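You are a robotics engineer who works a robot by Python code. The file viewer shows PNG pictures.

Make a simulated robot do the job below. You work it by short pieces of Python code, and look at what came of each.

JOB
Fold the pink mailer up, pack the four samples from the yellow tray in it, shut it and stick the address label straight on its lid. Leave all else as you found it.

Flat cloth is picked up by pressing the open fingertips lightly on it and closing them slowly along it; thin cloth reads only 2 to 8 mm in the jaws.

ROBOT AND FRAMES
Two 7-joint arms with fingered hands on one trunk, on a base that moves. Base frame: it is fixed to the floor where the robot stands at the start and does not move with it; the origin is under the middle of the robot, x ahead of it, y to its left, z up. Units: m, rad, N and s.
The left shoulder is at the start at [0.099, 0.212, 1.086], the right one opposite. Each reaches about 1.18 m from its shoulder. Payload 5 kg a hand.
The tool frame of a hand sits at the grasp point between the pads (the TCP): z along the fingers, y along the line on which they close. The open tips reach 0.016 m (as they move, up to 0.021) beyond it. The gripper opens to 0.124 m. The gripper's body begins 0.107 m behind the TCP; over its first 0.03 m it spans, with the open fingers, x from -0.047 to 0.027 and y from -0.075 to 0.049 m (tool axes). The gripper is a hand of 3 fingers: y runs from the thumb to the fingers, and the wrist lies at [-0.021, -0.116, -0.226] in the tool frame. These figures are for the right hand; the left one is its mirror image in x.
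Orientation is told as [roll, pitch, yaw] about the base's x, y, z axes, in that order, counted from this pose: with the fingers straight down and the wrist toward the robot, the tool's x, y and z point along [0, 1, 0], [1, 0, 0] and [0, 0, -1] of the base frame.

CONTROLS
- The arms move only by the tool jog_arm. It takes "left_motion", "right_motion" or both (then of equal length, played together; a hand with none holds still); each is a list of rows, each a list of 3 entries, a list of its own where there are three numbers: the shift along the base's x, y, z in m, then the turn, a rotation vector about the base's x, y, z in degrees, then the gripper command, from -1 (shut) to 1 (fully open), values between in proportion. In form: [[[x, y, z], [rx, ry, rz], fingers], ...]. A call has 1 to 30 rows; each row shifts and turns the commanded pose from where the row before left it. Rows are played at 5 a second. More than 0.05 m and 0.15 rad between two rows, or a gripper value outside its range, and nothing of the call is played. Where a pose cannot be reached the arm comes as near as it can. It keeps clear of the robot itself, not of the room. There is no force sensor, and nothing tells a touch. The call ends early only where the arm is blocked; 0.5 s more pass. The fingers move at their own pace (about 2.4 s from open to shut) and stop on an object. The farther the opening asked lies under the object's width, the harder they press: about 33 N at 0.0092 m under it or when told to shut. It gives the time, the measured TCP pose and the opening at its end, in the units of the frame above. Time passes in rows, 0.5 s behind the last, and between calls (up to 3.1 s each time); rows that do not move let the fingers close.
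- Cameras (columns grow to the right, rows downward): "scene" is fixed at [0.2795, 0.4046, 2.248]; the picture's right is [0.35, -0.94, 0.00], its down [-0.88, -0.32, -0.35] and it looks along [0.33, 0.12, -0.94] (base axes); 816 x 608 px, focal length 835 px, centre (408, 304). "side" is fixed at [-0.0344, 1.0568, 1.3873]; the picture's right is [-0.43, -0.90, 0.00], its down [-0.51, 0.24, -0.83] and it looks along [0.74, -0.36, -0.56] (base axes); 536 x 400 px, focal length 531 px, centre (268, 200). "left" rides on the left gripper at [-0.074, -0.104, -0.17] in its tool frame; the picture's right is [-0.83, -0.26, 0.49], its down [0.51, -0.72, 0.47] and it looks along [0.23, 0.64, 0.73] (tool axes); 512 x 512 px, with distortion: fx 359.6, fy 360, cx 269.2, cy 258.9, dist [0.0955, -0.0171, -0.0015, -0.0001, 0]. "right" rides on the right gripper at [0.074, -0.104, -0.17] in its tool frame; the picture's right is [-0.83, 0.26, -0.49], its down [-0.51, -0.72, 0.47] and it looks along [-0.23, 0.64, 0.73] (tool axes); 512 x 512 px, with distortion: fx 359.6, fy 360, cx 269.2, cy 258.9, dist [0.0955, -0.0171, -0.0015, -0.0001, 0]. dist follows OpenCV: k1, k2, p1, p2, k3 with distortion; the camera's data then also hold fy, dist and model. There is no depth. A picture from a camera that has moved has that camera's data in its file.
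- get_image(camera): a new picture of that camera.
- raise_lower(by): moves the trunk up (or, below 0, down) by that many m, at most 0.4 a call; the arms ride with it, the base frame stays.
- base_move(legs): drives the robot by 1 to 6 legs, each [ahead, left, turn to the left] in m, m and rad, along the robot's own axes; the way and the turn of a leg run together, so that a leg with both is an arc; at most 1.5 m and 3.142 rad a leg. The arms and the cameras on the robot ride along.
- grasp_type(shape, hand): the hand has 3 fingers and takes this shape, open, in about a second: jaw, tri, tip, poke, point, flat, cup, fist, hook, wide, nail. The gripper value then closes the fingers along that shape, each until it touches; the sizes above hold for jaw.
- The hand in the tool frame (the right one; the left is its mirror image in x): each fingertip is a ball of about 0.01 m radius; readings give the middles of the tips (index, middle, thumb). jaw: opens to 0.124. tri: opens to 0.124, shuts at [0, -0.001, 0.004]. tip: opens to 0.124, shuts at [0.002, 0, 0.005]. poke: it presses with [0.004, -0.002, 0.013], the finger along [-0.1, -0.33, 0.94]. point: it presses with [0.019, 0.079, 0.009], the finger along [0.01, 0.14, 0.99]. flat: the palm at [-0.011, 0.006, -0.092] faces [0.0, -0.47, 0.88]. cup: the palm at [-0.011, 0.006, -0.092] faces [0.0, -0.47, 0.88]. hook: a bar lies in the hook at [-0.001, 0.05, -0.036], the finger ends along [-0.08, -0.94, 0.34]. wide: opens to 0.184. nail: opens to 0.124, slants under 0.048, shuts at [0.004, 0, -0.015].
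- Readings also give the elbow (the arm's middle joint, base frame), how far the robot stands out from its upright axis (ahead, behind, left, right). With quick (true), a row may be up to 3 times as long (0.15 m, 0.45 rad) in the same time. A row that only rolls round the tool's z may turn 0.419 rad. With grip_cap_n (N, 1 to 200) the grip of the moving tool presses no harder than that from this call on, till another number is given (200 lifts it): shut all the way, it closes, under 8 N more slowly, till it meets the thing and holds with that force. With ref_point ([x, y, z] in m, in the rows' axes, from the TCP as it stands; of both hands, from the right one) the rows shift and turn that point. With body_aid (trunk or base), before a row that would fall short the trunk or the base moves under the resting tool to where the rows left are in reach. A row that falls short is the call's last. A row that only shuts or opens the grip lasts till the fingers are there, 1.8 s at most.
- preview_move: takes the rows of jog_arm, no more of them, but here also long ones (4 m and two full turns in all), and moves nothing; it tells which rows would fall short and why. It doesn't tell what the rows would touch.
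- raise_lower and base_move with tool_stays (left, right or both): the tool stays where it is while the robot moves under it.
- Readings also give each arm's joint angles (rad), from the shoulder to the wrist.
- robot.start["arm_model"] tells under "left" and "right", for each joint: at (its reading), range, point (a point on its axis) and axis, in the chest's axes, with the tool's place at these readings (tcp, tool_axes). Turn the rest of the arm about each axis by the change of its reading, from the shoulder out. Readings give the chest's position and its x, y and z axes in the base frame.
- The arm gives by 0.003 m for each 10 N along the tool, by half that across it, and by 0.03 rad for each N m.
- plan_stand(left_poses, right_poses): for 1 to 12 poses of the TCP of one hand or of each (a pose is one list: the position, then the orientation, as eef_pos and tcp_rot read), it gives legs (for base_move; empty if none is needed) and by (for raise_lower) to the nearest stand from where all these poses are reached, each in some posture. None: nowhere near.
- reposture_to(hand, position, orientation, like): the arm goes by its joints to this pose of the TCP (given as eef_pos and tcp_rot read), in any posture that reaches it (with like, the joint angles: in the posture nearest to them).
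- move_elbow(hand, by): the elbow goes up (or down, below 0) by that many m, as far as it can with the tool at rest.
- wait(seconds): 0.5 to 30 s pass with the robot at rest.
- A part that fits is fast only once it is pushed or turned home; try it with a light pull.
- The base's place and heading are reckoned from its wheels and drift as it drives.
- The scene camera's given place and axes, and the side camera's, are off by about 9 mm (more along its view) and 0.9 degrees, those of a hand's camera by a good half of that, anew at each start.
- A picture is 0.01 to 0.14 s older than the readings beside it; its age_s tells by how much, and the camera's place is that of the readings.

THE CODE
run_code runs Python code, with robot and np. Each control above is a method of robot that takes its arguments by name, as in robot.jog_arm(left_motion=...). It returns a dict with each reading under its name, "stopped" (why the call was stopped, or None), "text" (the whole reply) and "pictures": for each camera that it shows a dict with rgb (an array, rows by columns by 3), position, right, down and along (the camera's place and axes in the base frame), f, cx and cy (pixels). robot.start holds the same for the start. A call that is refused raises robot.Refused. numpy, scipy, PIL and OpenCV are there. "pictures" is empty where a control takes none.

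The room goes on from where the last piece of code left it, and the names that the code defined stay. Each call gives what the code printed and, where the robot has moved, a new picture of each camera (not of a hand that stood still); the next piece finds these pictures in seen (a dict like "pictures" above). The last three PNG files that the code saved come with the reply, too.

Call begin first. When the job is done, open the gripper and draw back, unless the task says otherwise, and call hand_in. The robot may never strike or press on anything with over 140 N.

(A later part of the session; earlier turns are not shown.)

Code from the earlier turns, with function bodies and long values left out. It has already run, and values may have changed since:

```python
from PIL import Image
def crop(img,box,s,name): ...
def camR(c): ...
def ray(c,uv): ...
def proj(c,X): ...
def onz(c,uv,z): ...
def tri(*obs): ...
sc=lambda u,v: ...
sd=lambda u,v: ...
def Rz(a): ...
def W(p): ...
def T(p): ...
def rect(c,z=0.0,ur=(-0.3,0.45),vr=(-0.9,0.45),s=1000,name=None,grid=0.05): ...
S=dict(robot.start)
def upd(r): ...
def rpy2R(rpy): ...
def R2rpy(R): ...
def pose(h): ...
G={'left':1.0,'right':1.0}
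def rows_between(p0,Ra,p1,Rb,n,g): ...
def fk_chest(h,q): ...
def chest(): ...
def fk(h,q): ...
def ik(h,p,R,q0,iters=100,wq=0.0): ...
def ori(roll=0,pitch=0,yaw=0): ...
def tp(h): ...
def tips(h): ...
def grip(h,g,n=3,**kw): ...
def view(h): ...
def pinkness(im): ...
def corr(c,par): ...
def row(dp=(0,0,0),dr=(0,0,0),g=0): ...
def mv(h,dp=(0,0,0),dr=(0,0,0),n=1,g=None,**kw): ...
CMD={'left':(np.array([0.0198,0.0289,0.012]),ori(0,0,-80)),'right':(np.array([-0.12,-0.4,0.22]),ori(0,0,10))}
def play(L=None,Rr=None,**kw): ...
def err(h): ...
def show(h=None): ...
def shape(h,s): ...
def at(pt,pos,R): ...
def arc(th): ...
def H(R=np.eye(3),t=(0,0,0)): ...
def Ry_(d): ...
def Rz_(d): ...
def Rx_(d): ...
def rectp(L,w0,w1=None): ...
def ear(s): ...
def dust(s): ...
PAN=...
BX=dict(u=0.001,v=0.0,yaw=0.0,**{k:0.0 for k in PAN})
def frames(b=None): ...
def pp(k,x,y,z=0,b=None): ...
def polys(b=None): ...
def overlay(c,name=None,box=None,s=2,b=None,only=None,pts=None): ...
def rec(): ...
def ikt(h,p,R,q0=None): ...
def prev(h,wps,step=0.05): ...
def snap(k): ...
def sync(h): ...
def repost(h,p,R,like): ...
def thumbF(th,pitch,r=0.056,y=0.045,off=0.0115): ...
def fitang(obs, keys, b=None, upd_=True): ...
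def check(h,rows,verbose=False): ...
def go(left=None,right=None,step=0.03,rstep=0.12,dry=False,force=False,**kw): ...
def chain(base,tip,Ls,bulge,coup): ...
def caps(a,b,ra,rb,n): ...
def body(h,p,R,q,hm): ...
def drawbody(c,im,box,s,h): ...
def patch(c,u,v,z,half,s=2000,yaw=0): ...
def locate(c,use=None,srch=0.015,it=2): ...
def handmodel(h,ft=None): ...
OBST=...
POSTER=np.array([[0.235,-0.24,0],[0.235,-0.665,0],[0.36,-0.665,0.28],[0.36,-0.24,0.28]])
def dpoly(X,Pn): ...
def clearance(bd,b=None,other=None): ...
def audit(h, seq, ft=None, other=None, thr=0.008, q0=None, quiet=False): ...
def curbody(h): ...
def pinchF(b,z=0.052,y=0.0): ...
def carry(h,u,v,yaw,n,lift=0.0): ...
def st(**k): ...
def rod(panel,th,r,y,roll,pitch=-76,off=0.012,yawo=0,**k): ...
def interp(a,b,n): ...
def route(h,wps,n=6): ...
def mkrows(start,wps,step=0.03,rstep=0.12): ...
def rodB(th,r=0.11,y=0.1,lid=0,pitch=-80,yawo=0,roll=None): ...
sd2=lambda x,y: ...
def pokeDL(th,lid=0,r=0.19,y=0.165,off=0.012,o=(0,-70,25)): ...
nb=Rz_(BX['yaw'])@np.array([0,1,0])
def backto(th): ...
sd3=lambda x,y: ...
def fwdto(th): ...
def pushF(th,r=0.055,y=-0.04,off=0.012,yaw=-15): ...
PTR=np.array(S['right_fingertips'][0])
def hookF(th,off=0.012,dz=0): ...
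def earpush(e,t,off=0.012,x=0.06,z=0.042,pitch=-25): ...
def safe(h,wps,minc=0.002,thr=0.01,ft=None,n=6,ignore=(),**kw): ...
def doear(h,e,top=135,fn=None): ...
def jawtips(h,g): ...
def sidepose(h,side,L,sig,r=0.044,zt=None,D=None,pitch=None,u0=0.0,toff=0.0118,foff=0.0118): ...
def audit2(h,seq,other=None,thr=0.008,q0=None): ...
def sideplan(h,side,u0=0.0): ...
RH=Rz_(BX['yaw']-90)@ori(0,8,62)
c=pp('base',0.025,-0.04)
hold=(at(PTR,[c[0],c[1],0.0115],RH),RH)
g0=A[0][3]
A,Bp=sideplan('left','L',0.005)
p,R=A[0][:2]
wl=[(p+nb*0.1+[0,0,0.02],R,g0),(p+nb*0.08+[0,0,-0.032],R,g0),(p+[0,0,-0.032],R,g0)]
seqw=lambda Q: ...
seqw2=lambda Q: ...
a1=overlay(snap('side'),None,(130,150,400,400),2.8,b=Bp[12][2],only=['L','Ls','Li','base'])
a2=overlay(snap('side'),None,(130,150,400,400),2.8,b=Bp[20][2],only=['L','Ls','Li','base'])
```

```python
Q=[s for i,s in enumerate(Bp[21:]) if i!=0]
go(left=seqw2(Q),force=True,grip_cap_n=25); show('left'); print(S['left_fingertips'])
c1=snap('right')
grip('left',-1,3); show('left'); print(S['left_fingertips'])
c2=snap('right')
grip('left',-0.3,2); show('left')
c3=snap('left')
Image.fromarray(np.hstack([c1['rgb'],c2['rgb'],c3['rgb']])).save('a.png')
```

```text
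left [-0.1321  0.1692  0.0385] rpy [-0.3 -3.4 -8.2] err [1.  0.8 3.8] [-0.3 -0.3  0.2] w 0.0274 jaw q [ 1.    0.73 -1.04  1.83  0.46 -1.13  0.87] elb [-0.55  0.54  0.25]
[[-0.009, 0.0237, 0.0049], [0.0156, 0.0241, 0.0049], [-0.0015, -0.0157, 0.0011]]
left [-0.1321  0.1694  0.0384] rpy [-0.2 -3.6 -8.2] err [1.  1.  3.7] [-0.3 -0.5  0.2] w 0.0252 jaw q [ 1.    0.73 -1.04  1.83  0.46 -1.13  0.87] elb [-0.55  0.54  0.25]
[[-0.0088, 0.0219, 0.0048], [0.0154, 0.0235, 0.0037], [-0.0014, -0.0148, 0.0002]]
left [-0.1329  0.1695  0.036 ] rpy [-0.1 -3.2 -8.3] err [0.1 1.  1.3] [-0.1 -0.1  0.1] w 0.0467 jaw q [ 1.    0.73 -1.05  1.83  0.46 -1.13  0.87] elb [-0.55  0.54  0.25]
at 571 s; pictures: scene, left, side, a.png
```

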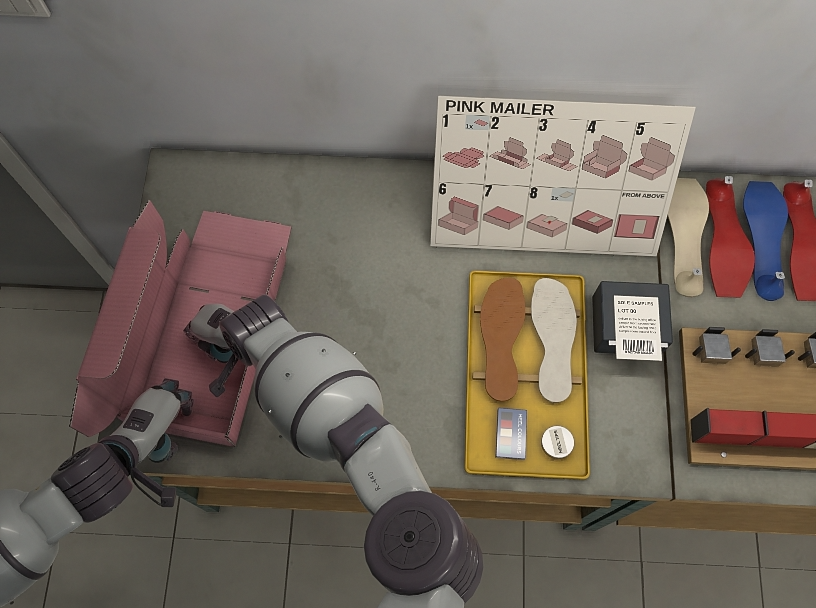

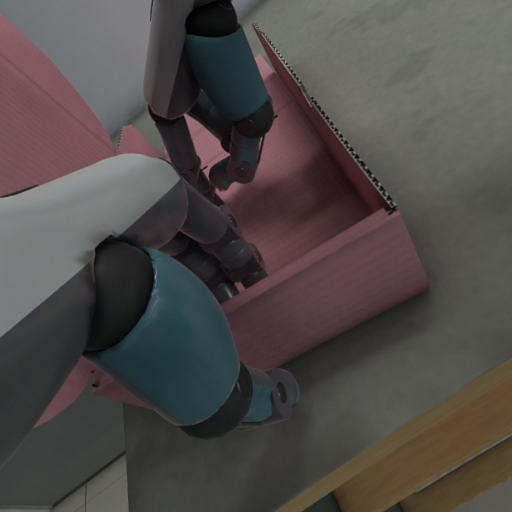

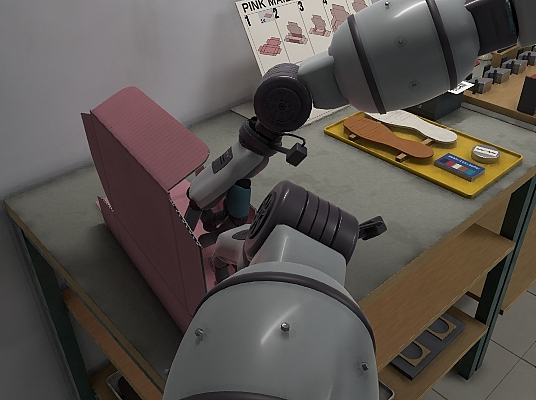

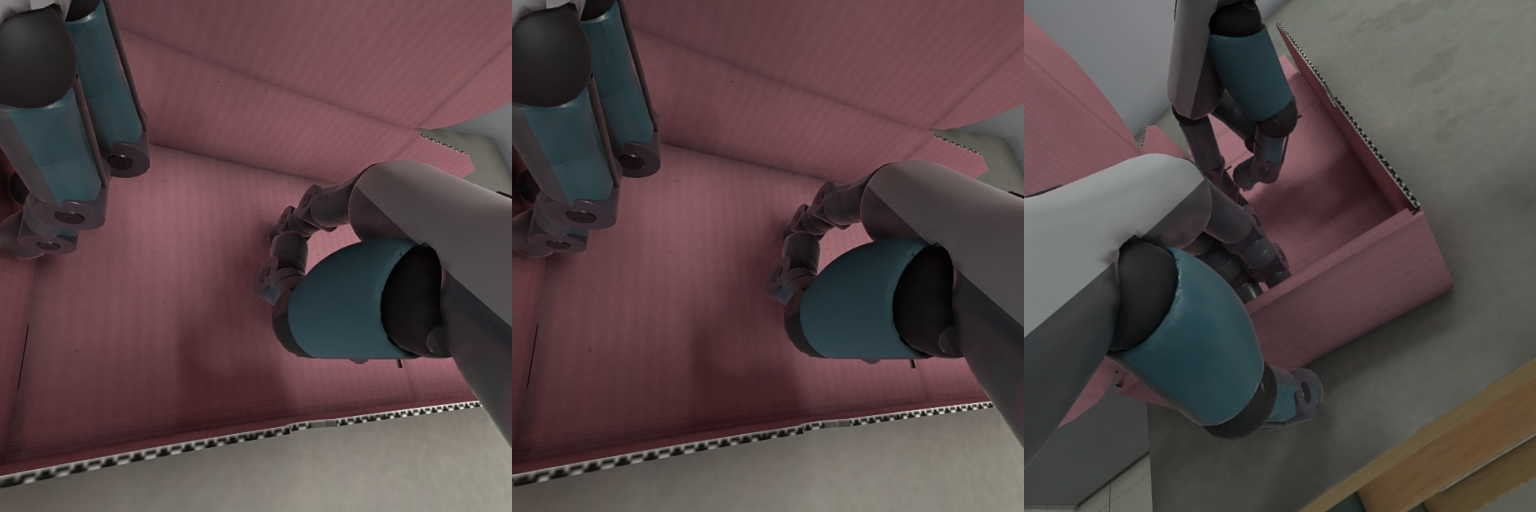

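```python
BX.update(L=90,Ls=78,Li=78)
c0=snap('right')
mv('right',(0,0,0.025),n=4)
Rv=Rz_(BX['yaw']-90)@ori(0,15,100); c=pp('base',-0.01,-0.03)
wr=[(at(PTR,[c[0],c[1],0.09],RH),RH,1),(at(PTR,[c[0],c[1],0.085],Rv),Rv,1)]
safe('right',wr)
cR=snap('right'); Image.fromarray(np.hstack([overlay(c0,None,(0,100,256,512),2.4,only=['Li','slot0','slot1','slot2','slot3']),overlay(cR,None,(0,0,330,412),2.4,only=['Li','slot0','slot1','slot2','slot3'])])).save('a.png')
```

```text
right ikerr 0.000 margin (0.44, 11, 2) q [ 1.69  0.04 -1.73  0.48  2.02 -1.22 -1.25]
at 576 s; pictures: scene, right, side, a.png
```

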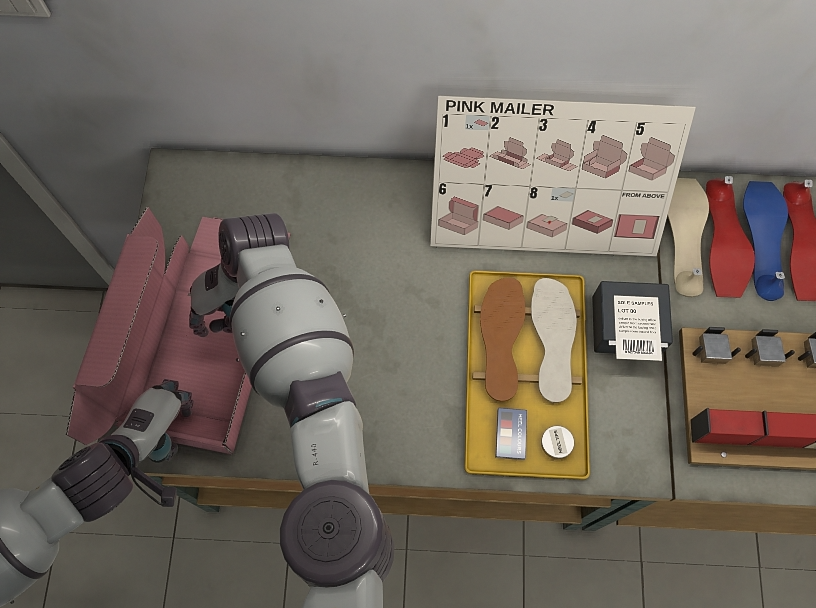

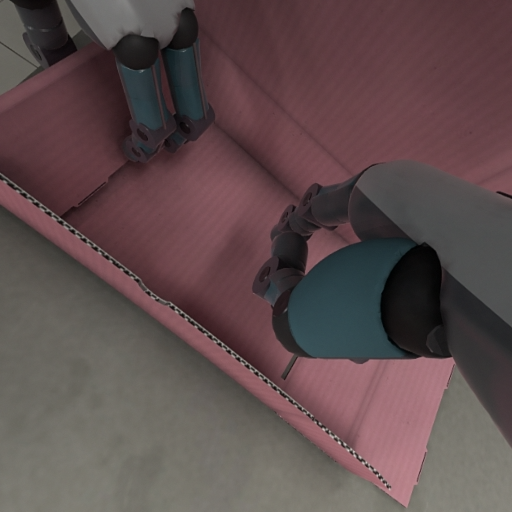

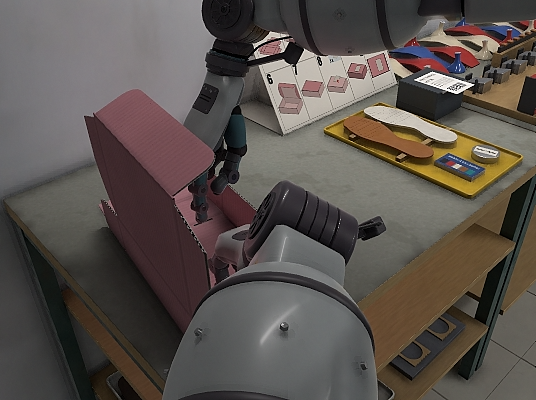

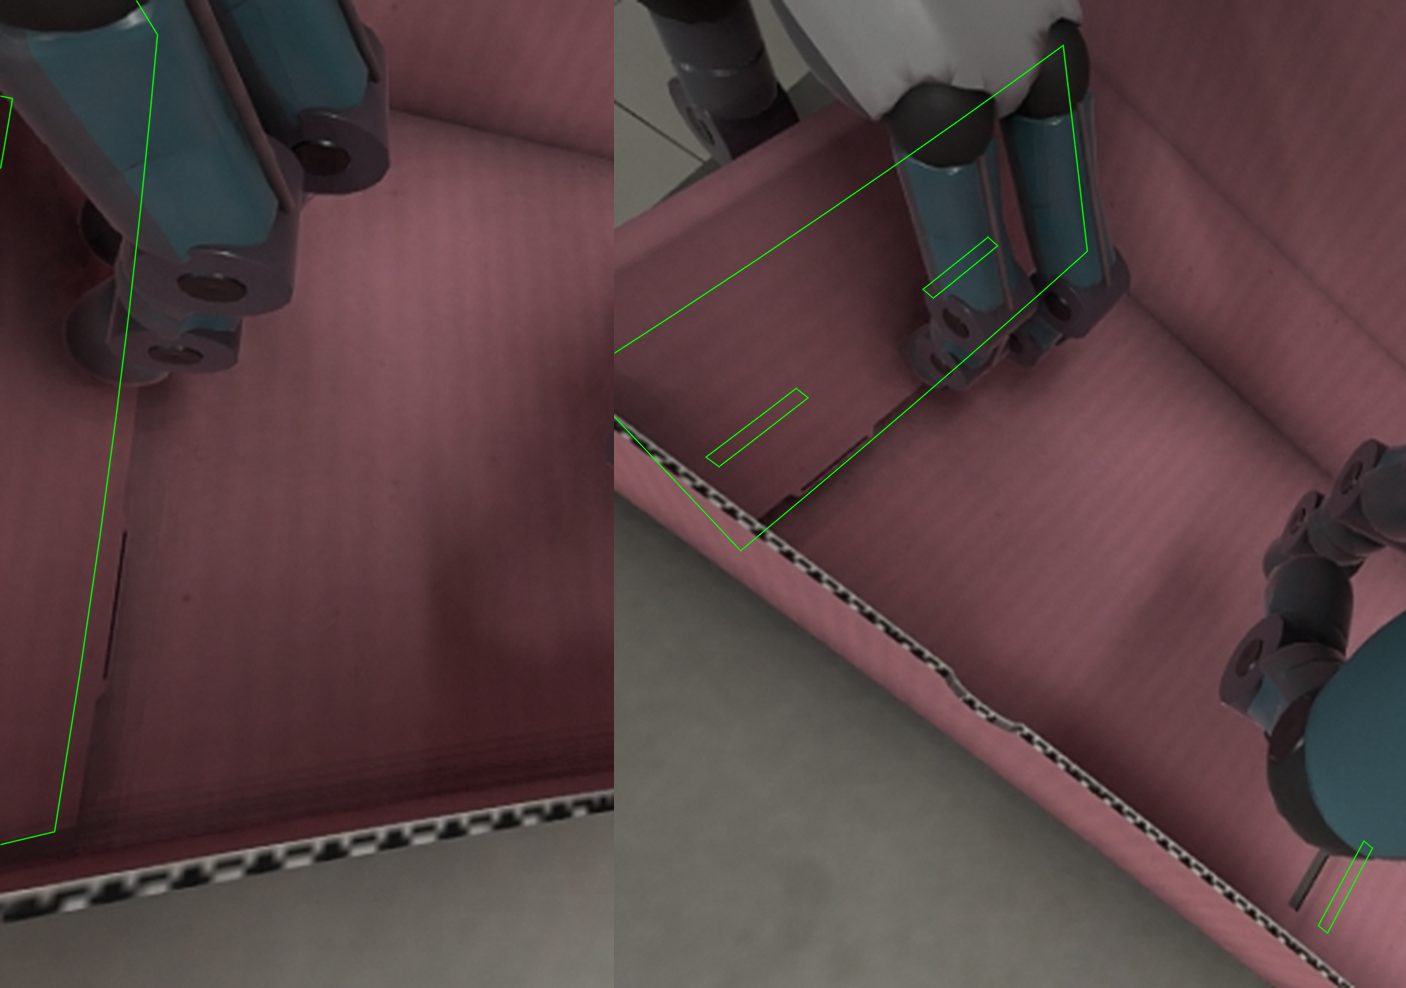

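```python
grip('left',-0.48,2,grip_cap_n=200); show('left')
mv('left',(0,0,-0.013),n=4); show('left'); print(tips('left'))
grip('left',-1,2); show('left'); print(S['left_fingertips'])
c1=snap('right')
ax=Rz_(BX['yaw']-90)@np.array([0,1,0])
if S['left_width']>0.013:
    mv('left',(0,0,0.001),-8*ax,n=4); show('left'); print(S['left_fingertips'])
c2=snap('right')
Image.fromarray(np.hstack([c1['rgb'][:330,:300],c2['rgb'][:330,:300]])).resize((1500,825),Image.LANCZOS).save('a.png')
```

```text
left [-0.1331  0.1701  0.033 ] rpy [-0.2 -3.2 -8.3] err [-0.1  1.7 -1.7] [-0.2 -0.1  0.1] w 0.027 jaw q [ 1.    0.73 -1.05  1.84  0.46 -1.13  0.87] elb [-0.55  0.54  0.25]
left [-0.1335  0.1689  0.0231] rpy [-0.1 -3.2 -8.4] err [-0.4  0.5  1.4] [-0.1 -0.1 -0. ] w 0.0243 jaw q [ 0.98  0.72 -1.05  1.82  0.44 -1.11  0.87] elb [-0.55  0.54  0.25]
[[-0.112   0.1578  0.0191]
 [-0.108   0.1813  0.0194]
 [-0.1563  0.1719  0.0173]]
left [-0.1325  0.169   0.0218] rpy [-0.2 -3.2 -8.2] err [0.5 0.6 0.1] [-0.2 -0.2  0.2] w 0.0187 jaw q [ 0.98  0.72 -1.05  1.82  0.44 -1.11  0.87] elb [-0.56  0.54  0.25]
[[-0.0093, 0.0143, 0.0031], [0.0147, 0.0151, 0.0024], [-0.0008, -0.0092, 0.0]]
left [-0.1351  0.1684  0.0234] rpy [ -0.2 -10.8  -8.3] err [-2.  -0.   0.7] [-0.2  0.2  0.1] w 0.0107 jaw q [ 0.91  0.74 -1.03  1.87  0.27 -1.03  0.95] elb [-0.58  0.55  0.23]
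[[-0.0078, 0.0146, 0.0041], [0.0159, 0.0147, 0.0043], [0.0001, -0.0085, 0.0012]]
at 581 s; pictures: scene, left, side, a.png
```

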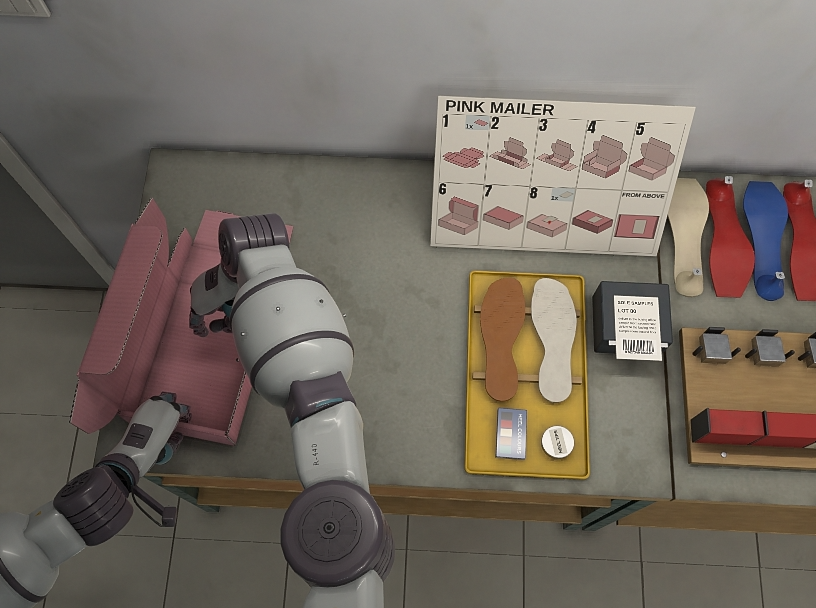

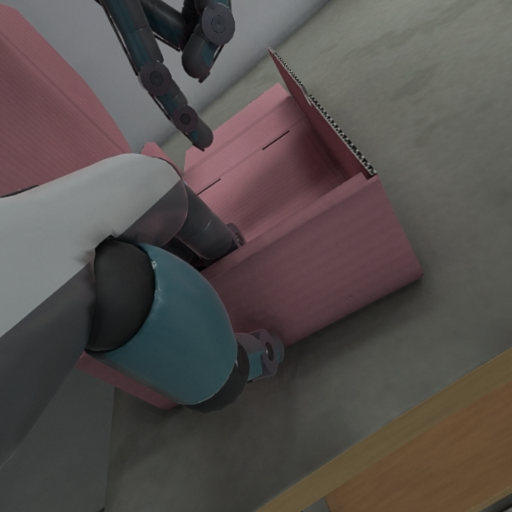

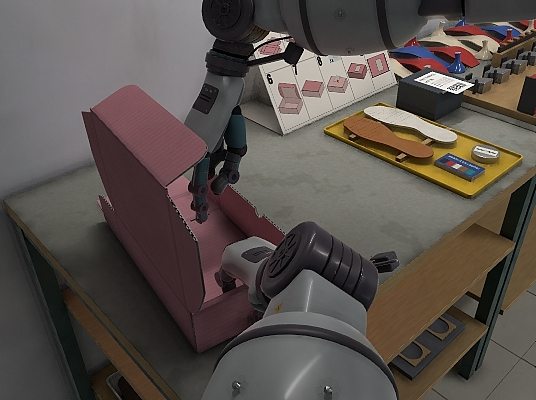

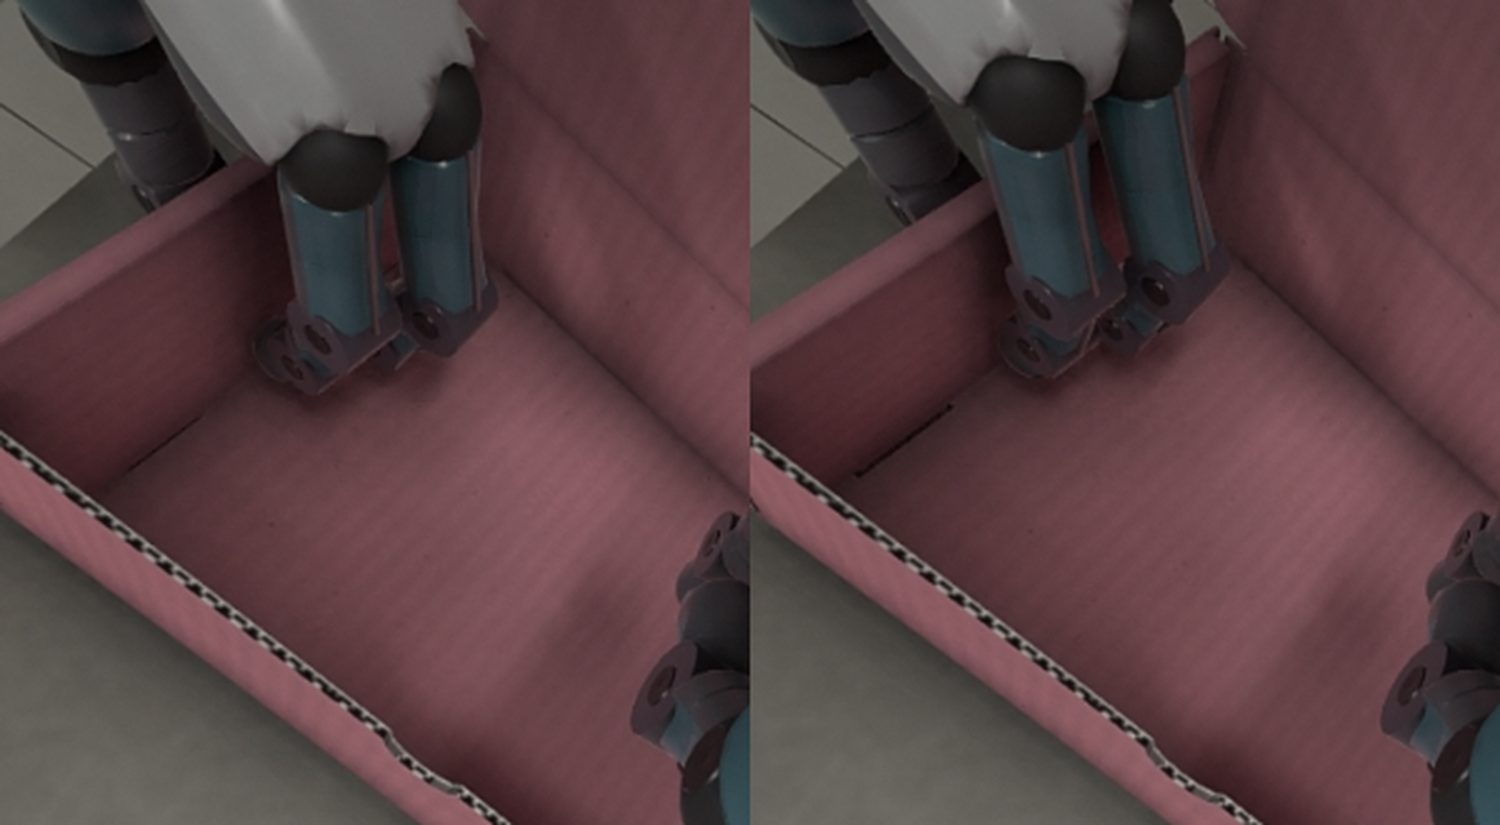

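```python
print(BX)
show()
```

```text
{'u': np.float64(-0.0016708229604034124), 'v': np.float64(0.14348906608715048), 'yaw': np.float64(81.77965947560237), 'F': 88.5, 'B': 87, 'FL': 92, 'FR': 0.0, 'BL': 92, 'BR': 0.0, 'lid': 2, 'tuck': 67, 'DL': 0.0, 'DR': 0.0, 'L': 90, 'Ls': 78, 'Li': 78, 'R': 0.0, 'Rs': 0.0, 'Ri': 0.0}
left [-0.1351  0.1684  0.0234] rpy [ -0.2 -10.8  -8.3] err [-2.  -0.   0.7] [-0.2  0.2  0.1] w 0.0107 jaw q [ 0.91  0.74 -1.03  1.87  0.27 -1.03  0.95] elb [-0.58  0.55  0.23]
right [0.0469 0.0574 0.1051] rpy [ 0.3 15.3 91.5] err [-0.6  1.9  0.6] [-0.3  0.3 -0.4] w 0.0002 point q [ 1.68  0.03 -1.7   0.47  1.99 -1.23 -1.24] elb [-0.33 -0.15  0.44]
at 581 s; pictures: none, as the robot has not moved
```

```python
c0=snap('right')
grip('left',-0.2,3); show('left')
c1=snap('right'); c2=snap('left')
Image.fromarray(np.hstack([c0['rgb'],c1['rgb'],c2['rgb']])).save('a.png')
```

```text
left [-0.1351  0.1685  0.0235] rpy [ -0.1 -10.9  -8.3] err [-2.   0.1  0.8] [-0.1  0.1  0.1] w 0.0483 jaw q [ 0.91  0.74 -1.03  1.87  0.27 -1.03  0.95] elb [-0.58  0.55  0.23]
at 583 s; pictures: scene, left, side, a.png
```

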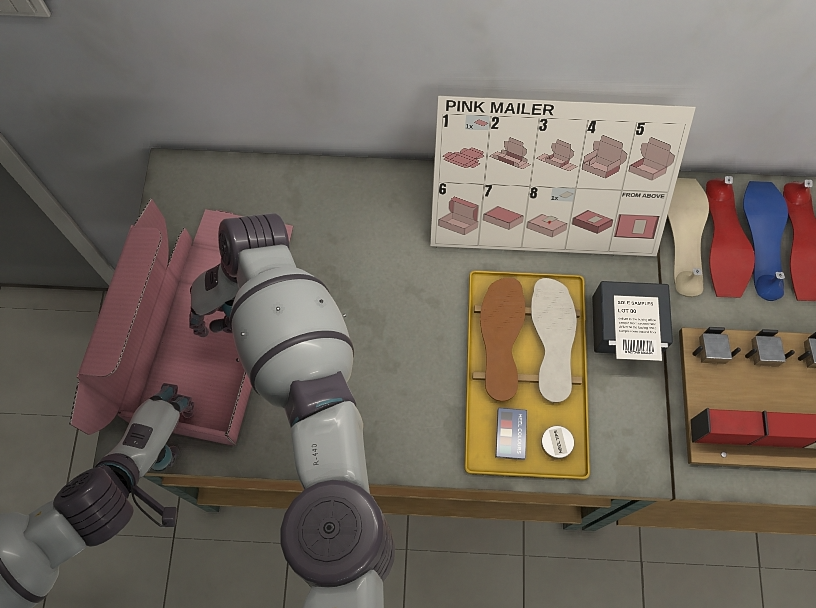

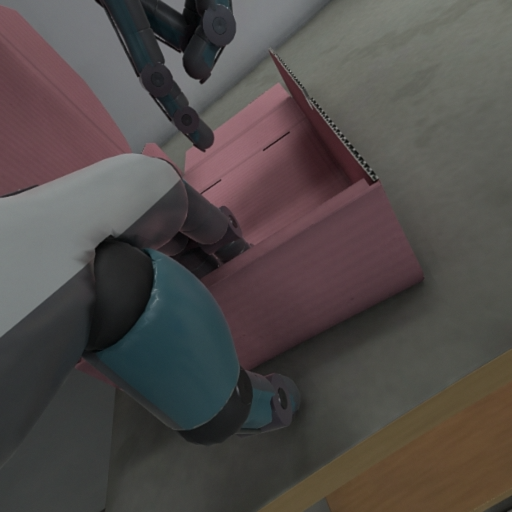

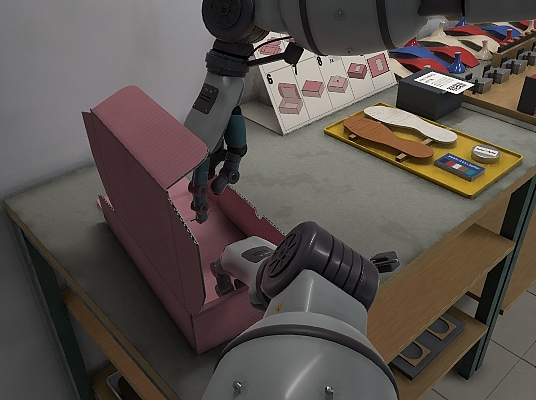

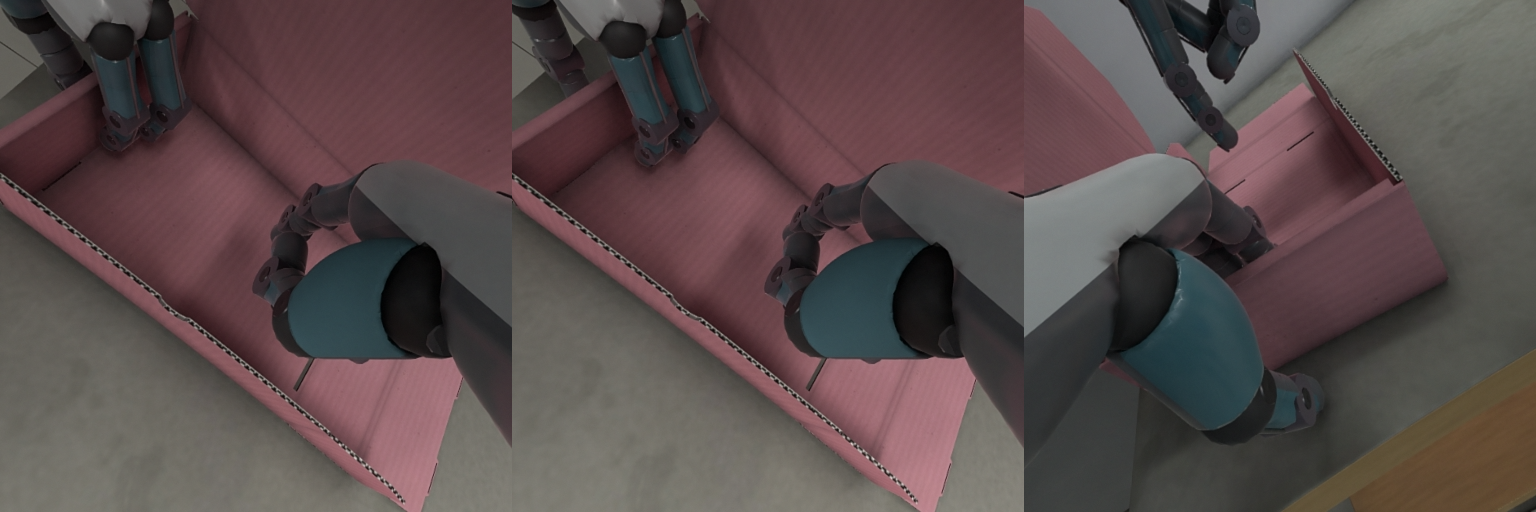

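```python
grip('left',0.3,3); show('left')
c3=snap('right')
BX.update(Ls=90,Li=90)
a=overlay(c0,None,(0,40,220,260),3,only=[]);b=overlay(c3,None,(0,40,220,260),3,only=[]);d=overlay(c3,None,(0,40,220,260),3,only=['Li','base','F'])
Image.fromarray(np.hstack([a,b,d])).save('a.png')
```

```text
left [-0.1334  0.168   0.0247] rpy [ -0.2 -10.8  -8.2] err [-0.4 -0.4  2. ] [-0.2  0.2  0.2] w 0.0854 jaw q [ 0.92  0.74 -1.03  1.87  0.28 -1.03  0.95] elb [-0.57  0.54  0.24]
at 585 s; pictures: scene, left, side, a.png
```

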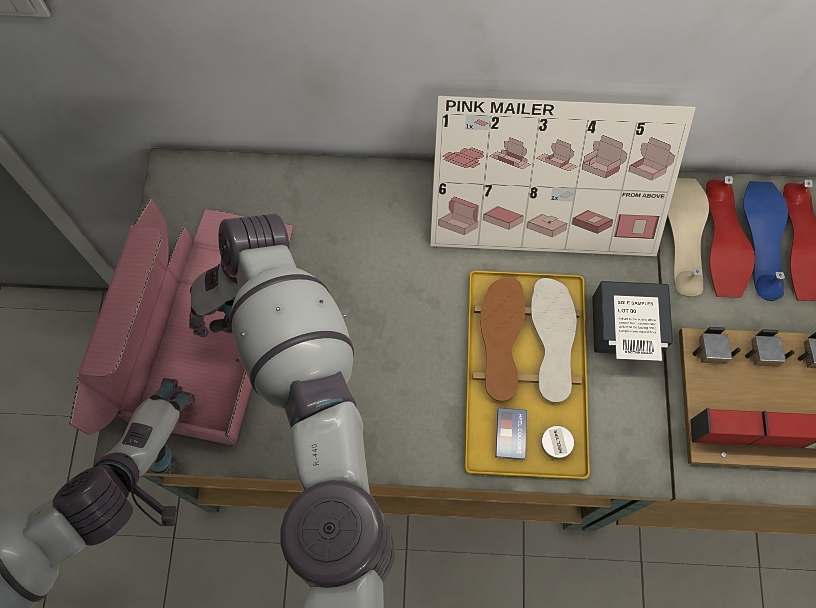

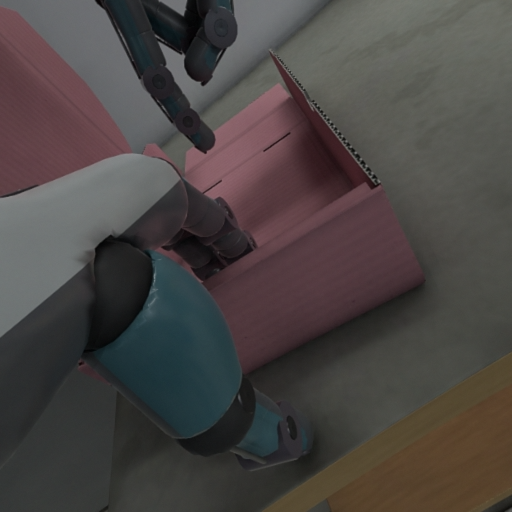

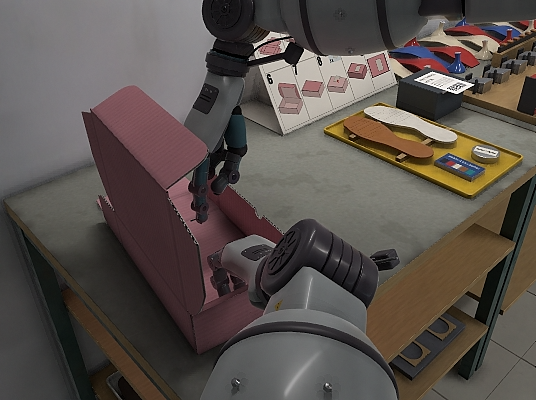

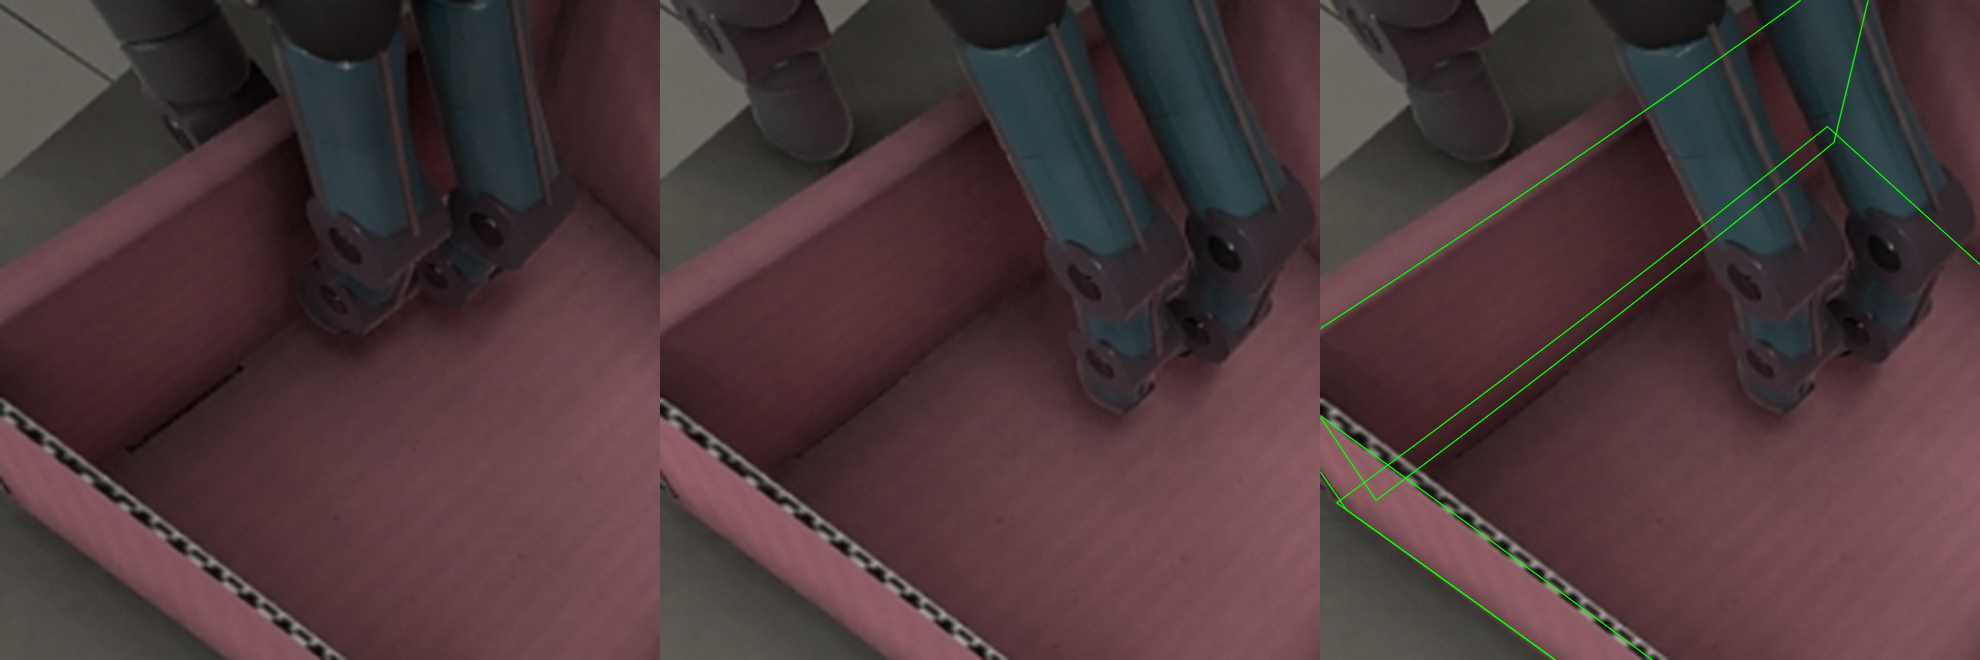

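```python
pl,Rl=CMD['left']; pr,Rr=CMD['right']
audit('left',route('left',[(pl+[0,0,0.09],Rl,0.3),(pl+[-0.08,0.0,0.13],Rl,0.3)],6),other=curbody('right'))
audit('right',route('right',[(pr+[-0.03,-0.02,0.08],Rr,1),(pr+[-0.12,-0.22,0.14],Rr,1)],6),other=curbody('left'))
print(G)
```

```text
left ikerr 0.000 margin (0.3, 11, 4) q [ 0.97  0.87 -0.97  2.21  0.38 -1.29  0.99] 
right ikerr 0.000 margin (0.48, 0, 2) q [ 1.9   0.71 -1.73  1.37  1.96 -1.24 -1.  ] 
{'left': 0.3, 'right': 1.0}
at 585 s; pictures: none, as the robot has not moved
```

```python
go(left=[(pl+[0,0,0.09],Rl,0.3),(pl+[-0.08,0.0,0.13],Rl,0.3)])
go(right=[(pr+[-0.03,-0.02,0.08],Rr,1),(pr+[-0.12,-0.22,0.14],Rr,1)])
show()
c=snap('scene'); locate(c,use=['base','R','Ri','FR','BR'])
a=overlay(c,None,(50,170,330,480),3); s=snap('side'); b=overlay(s,None,(60,60,370,400),2.735)
Image.fromarray(np.hstack([a,b[:a.shape[0]] if b.shape[0]>=a.shape[0] else np.vstack([b,np.zeros((a.shape[0]-b.shape[0],b.shape[1],3),np.uint8)])])).save('a.png')
print(PAN); print(OBST); print(POSTER)
```

```text
left [-0.2139  0.1687  0.1533] rpy [ -0.  -11.   -8.2] err [-0.8  0.2  0.6] [-0.   0.   0.2] w 0.0825 jaw q [ 0.97  0.87 -0.98  2.22  0.39 -1.28  1.  ] elb [-0.59  0.59  0.28]
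right [-0.0746 -0.1642  0.2462] rpy [ 0.1 15.1 91.6] err [-2.1  0.4  1.7] [-0.1  0.1 -0.2] w 0.0002 point q [ 1.92  0.71 -1.76  1.38  1.98 -1.23 -0.99] elb [-0.42 -0.46  0.54]
box [-0.001   0.1423 81.3664] 4 0.26
{'F': ('base', (-0.0912, 0), 180, [(0, -0.1325), (0.073, -0.1325), (0.073, 0.1325), (0, 0.1325)]), 'B': ('base', (0.0912, 0), 0, [(0, -0.1325), (0.073, -0.1325), (0.073, 0.1325), (0, 0.1325)]), 'FL': ('F', (0, -0.1325), -90, [(0, 0.003), (0.083, 0.003), (0.0865, 0.007), (0.0865, 0.055), (0.063, 0.067), (0, 0.071)]), 'FR': ('F', (0, 0.1325), 90, [(0, -0.003), (0.083, -0.003), (0.0865, -0.007), (0.0865, -0.055), (0.063, -0.067), (0, -0.071)]), 'BL': ('B', (0, 0.1325), 90, [(0, -0.003), (0.083, -0.003), (0.0865, -0.007), (0.0865, -0.055), (0.063, -0.067), (0, -0.071)]), 'BR': ('B', (0, -0.1325), -90, [(0, 0.003), (0.083, 0.003), (0.0865, 0.007), (0.0865, 0.055), (0.063, 0.067), (0, 0.071)]), 'lid': ('B', (0.073, 0), 0, [(0, -0.124), (0.179, -0.124), (0.179, 0.124), (0, 0.124)]), 'tuck': ('lid', (0.179, 0), 0, [(0, -0.119), (0.05, -0.119), (0.063, -0.114), (0.068, -0.1), (0.068, 0.1), (0.063, 0.114), (0.05, 0.119), (0, 0.119)]), 'DL': ('lid', (0, 0.124), 90, [(0, -0.002), (0.012, -0.005), (0.028, -0.016), (0.046, -0.04), (0.064, -0.078), (0.064, -0.151), (0, -0.172)]), 'DR': ('lid', (0, -0.124), -90, [(0, 0.002), (0.012, 0.005), (0.028, 0.016), (0.046, 0.04), (0.064, 0.078), (0.064, 0.151), (0, 0.172)]), 'L': ('base', (0, 0.135), 90, [(0, -0.093), (0.074, -0.093), (0.074, 0.093), (0, 0.093)]), 'Ls': ('L', (0.074, 0), 0, [(0, -0.089), (0.006, -0.089), (0.006, 0.089), (0, 0.089)]), 'Li': ('Ls', (0.006, 0), 0, [(0, -0.089), (0.071, -0.086), (0.071, 0.086), (0, 0.089)]), 'R': ('base', (0, -0.135), -90, [(0, -0.093), (0.074, -0.093), (0.074, 0.093), (0, 0.093)]), 'Rs': ('R',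 (0.074, 0), 0, [(0, -0.089), (0.006, -0.089), (0.006, 0.089), (0, 0.089)]), 'Ri': ('Rs', (0.006, 0), 0, [(0, -0.089), (0.071, -0.086), (0.071, 0.086), (0, 0.089)])}
{'table': ((-0.205, 0.43), (-1.5, 0.31), (-0.05, -0.001)), 'under': ((-0.19, 0.43), (-1.5, 0.3), (-0.8, -0.05)), 'roomwall': ((0.43, 0.6), (-2, 2), (-1, 2)), 'tray': ((-0.178, 0.195), (-0.53, -0.317), (0, 0.03)), 'printer': ((0.03, 0.175), (-0.68, -0.54), (0, 0.08))}
[[ 0.243 -0.244  0.   ]
 [ 0.243 -0.669  0.   ]
 [ 0.368 -0.669  0.28 ]
 [ 0.368 -0.244  0.28 ]]
at 589 s; pictures: scene, right, left, side, a.png
```

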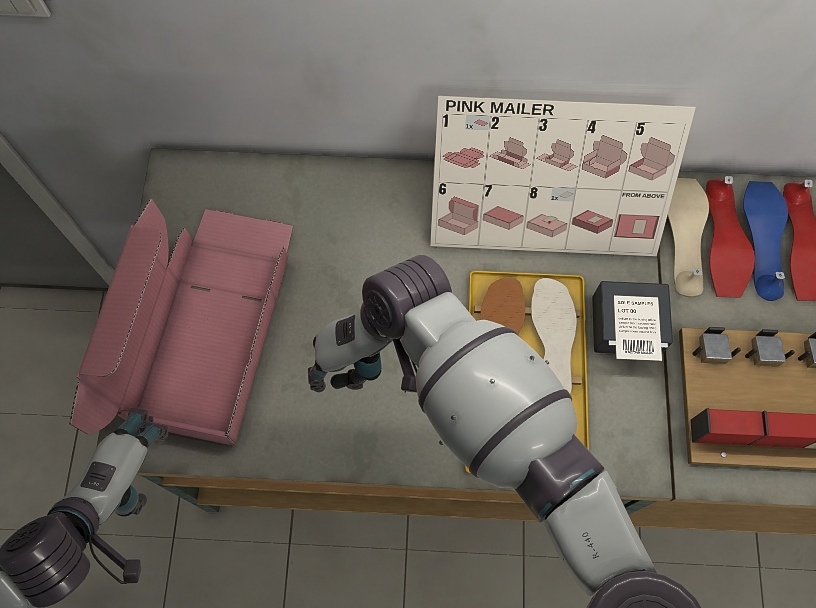

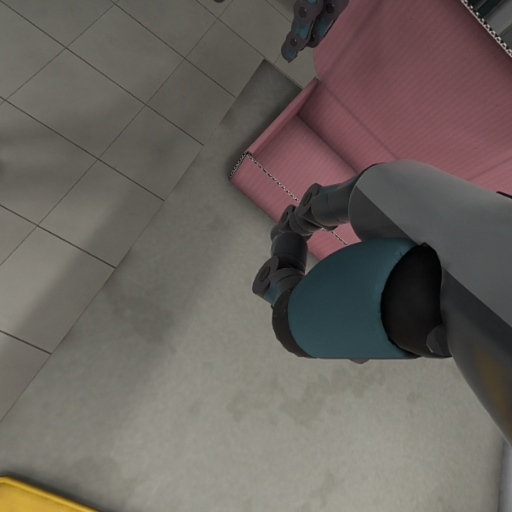

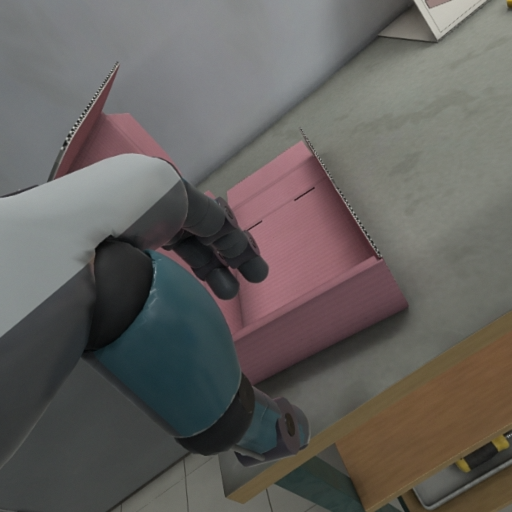

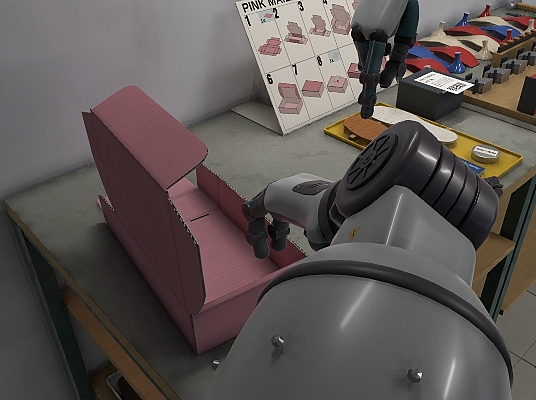

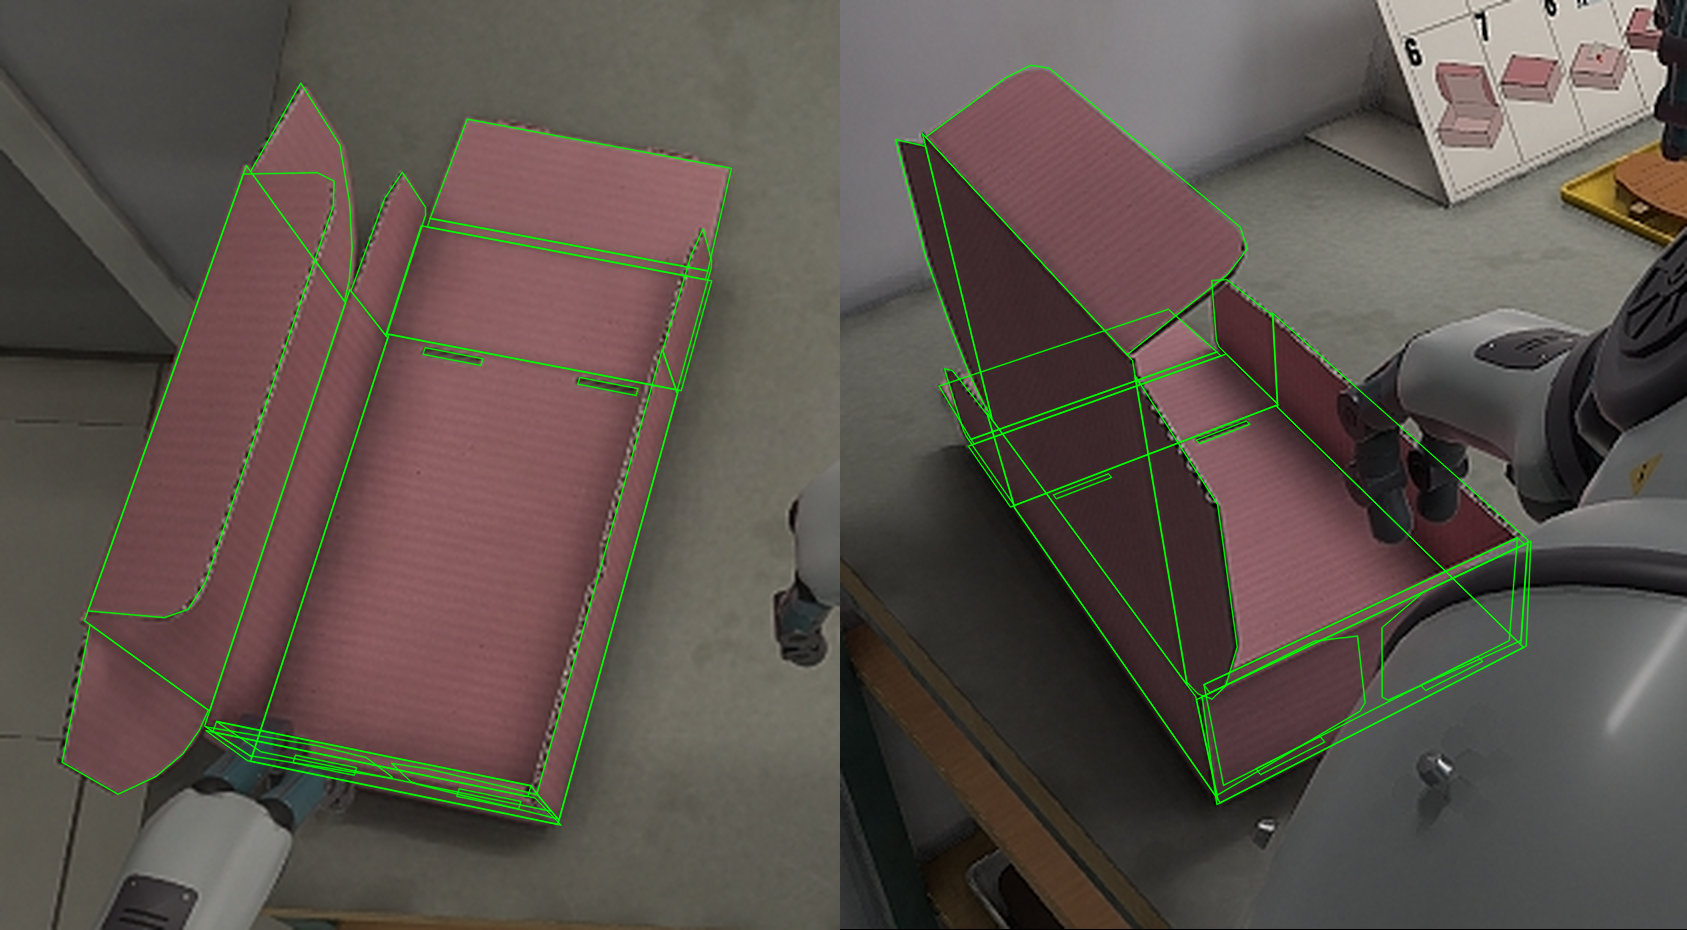

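```python
def fpinch(b,z=0.045,y=0.0,pitch=0):
    R=Rz_(b['yaw'])@ori(0,pitch,0); return pp('F',z,y,0,b),R
def turnseq(b0,u,v,yaw,n,**k):
    out=[]
    for t in np.linspace(0,1,n+1):
        b=dict(b0); b.update(u=b0['u']+(u-b0['u'])*t,v=b0['v']+(v-b0['v'])*t,yaw=b0['yaw']+(yaw-b0['yaw'])*t)
        out.append(fpinch(b,**k)+(b,))
    return out
ft=jawtips('right',-0.9)
print(ft)
for pitch in (0,10,20):
  for (u,v,yaw) in [(0.0,0.06,0),(0.02,0.03,-30),(0.02,0.0,-50),(0.0,-0.03,-82)]:
    print(pitch,(u,v,yaw),end=' '); audit('right',turnseq(BX,u,v,yaw,24,pitch=pitch),ft=ft,thr=0.004)
```

```text
[[ 0.008   0.0131  0.005 ]
 [-0.016   0.0131  0.005 ]
 [ 0.     -0.0131  0.003 ]]
0 (0.0, 0.06, 0) right ikerr 0.000 margin (0.44, 11, 3) q [ 1.7   0.42 -1.92  1.62  0.7  -1.08  1.59] indextip-F 2@5; middletip-F 2@5; thumbtip-F 2@11
0 (0.02, 0.03, -30) right ikerr 0.000 margin (0.41, 8, 3) q [ 1.67  0.25 -1.87  1.42  0.81 -1.39  1.93] indextip-F 2@14; middletip-F 2@12; thumbtip-F 2@11
0 (0.02, 0.0, -50) right ikerr 0.000 margin (0.41, 7, 3) q [ 1.64  0.16 -1.82  1.23  0.89 -1.55  2.11] indextip-F 2@9; middletip-F 2@10; thumbtip-F 2@17
0 (0.0, -0.03, -82) right ikerr 0.000 margin (0.26, 24, 6) q [ 1.58 -0.02 -1.7   0.82  0.99 -1.75  2.33] indextip-F 2@7; middletip-F 2@7; thumbtip-F 2@1
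10 (0.0, 0.06, 0) right ikerr 0.000 margin (0.43, 17, 3) q [ 1.85  0.33 -2.11  1.52  1.07 -0.93  1.5 ] indextip-F 1@9; middletip-F 1@9; thumbtip-F 2@10
10 (0.02, 0.03, -30) right ikerr 0.000 margin (0.42, 14, 3) q [ 1.83  0.2  -2.08  1.35  1.17 -1.16  1.89] indextip-F 1@14; middletip-F 1@23; thumbtip-F 2@11
10 (0.02, 0.0, -50) right ikerr 0.000 margin (0.41, 10, 3) q [ 1.79  0.14 -2.05  1.21  1.26 -1.31  2.1 ] middletip-F 1@10; indextip-F 1@9; thumbtip-F 2@19
10 (0.0, -0.03, -82) right ikerr 0.000 margin (0.4, 8, 3) q [ 1.73  0.04 -1.98  0.91  1.4  -1.51  2.39] indextip-F 1@7; middletip-F 1@7; thumbtip-F 2@1
20 (0.0, 0.06, 0) right ikerr 0.000 margin (0.4, 24, 3) q [ 1.89  0.27 -2.17  1.39  1.41 -0.89  1.27] indextip-F -1@5; middletip-F -1@5; thumbtip-F 2@10
20 (0.02, 0.03, -30) right ikerr 0.000 margin (0.39, 22, 3) q [ 1.88  0.18 -2.17  1.26  1.47 -1.04  1.71] indextip-F -1@5; middletip-F -1@23; thumbtip-F 2@11
20 (0.02, 0.0, -50) right ikerr 0.000 margin (0.39, 20, 3) q [ 1.86  0.14 -2.16  1.16  1.54 -1.14  1.97] middletip-F -1@12; indextip-F -1@24; thumbtip-F 2@5
20 (0.0, -0.03, -82) right ikerr 0.000 margin (0.38, 14, 3) q [ 1.81  0.08 -2.13  0.98  1.65 -1.3   2.36] indextip-F -1@7; middletip-F -1@7; thumbtip-F 2@4
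at 589 s; pictures: none, as the robot has not moved
```

```python
safe('left',[(np.array([-0.22,0.45,0.22]),ori(0,-10,-20),0.3)])
shape('right','jaw')
grip('right',-0.3,3)
p,R=fpinch(BX,pitch=5)
ft=jawtips('right',-0.3)
safe('right',[(p+[0,-0.02,0.12],R,-0.3),(p+[0,0,0.06],R,-0.3),(p,R,-0.3)],ft=ft)
show()
overlay(snap('right'),'a.png',s=1.5)
```

```text
left ikerr 0.000 margin (0.3, 0, 4) q [ 0.99  1.47 -0.89  2.03  1.21 -0.65  0.3 ] middle-DL -13@1; middletip-DL -10@1; index-DL 8@1
Traceback (most recent call last):
  File "code87", line 1, in <module>
    safe('left',[(np.array([-0.22,0.45,0.22]),ori(0,-10,-20),0.3)])
    ~~~~^^^^^^^^^^^^^^^^^^^^^^^^^^^^^^^^^^^^^^^^^^^^^^^^^^^^^^^^^^^
  File "code71", line 7, in safe
    if bad: raise RuntimeError('collision predicted %s'%bad)
            ^^^^^^^^^^^^^^^^^^^^^^^^^^^^^^^^^^^^^^^^^^^^^^^^
RuntimeError: collision predicted [('middle', 'DL'), ('middletip', 'DL')]
at 589 s; pictures: none, as the robot has not moved
```

```python
pl,Rl=CMD['left']
safe('left',[(pl+[-0.07,0.05,0.02],Rl,0.3),(np.array([-0.30,0.36,0.2]),ori(0,-10,-20),0.3),(np.array([-0.24,0.47,0.22]),ori(0,-10,-20),0.3)])
shape('right','jaw')
grip('right',-0.3,3)
p,R=fpinch(BX,pitch=5)
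ft=jawtips('right',-0.3)
safe('right',[(p+[0,-0.02,0.12],R,-0.3),(p+[0,0,0.06],R,-0.3),(p,R,-0.3)],ft=ft)
show()
overlay(snap('right'),'a.png',s=1.5)
```

```text
left ikerr 0.000 margin (0.13, 6, 4) q [ 0.92  1.54 -0.87  2.05  1.26 -0.59  0.26] 
right ikerr 0.000 margin (0.72, 17, 2) q [ 1.62  0.32 -1.73  0.99  1.98 -0.88 -0.94] 
left [-0.242   0.4702  0.2196] rpy [  0.1 -10.1 -20. ] err [-2.   0.2 -0.4] [ 0.  -0.2  0. ] w 0.0825 jaw q [ 0.88  1.55 -0.82  2.06  1.25 -0.58  0.27] elb [-0.78  0.72  0.5 ]
right [-0.0162  0.0515  0.0476] rpy [-0.   5.2 81.2] err [-1.3  0.6  1.7] [-0.2  0.  -0.1] w 0.0438 jaw q [ 1.62  0.32 -1.72  0.99  1.97 -0.89 -0.93] elb [-0.35 -0.29  0.41]
at 600 s; pictures: scene, right, left, side, a.png
```

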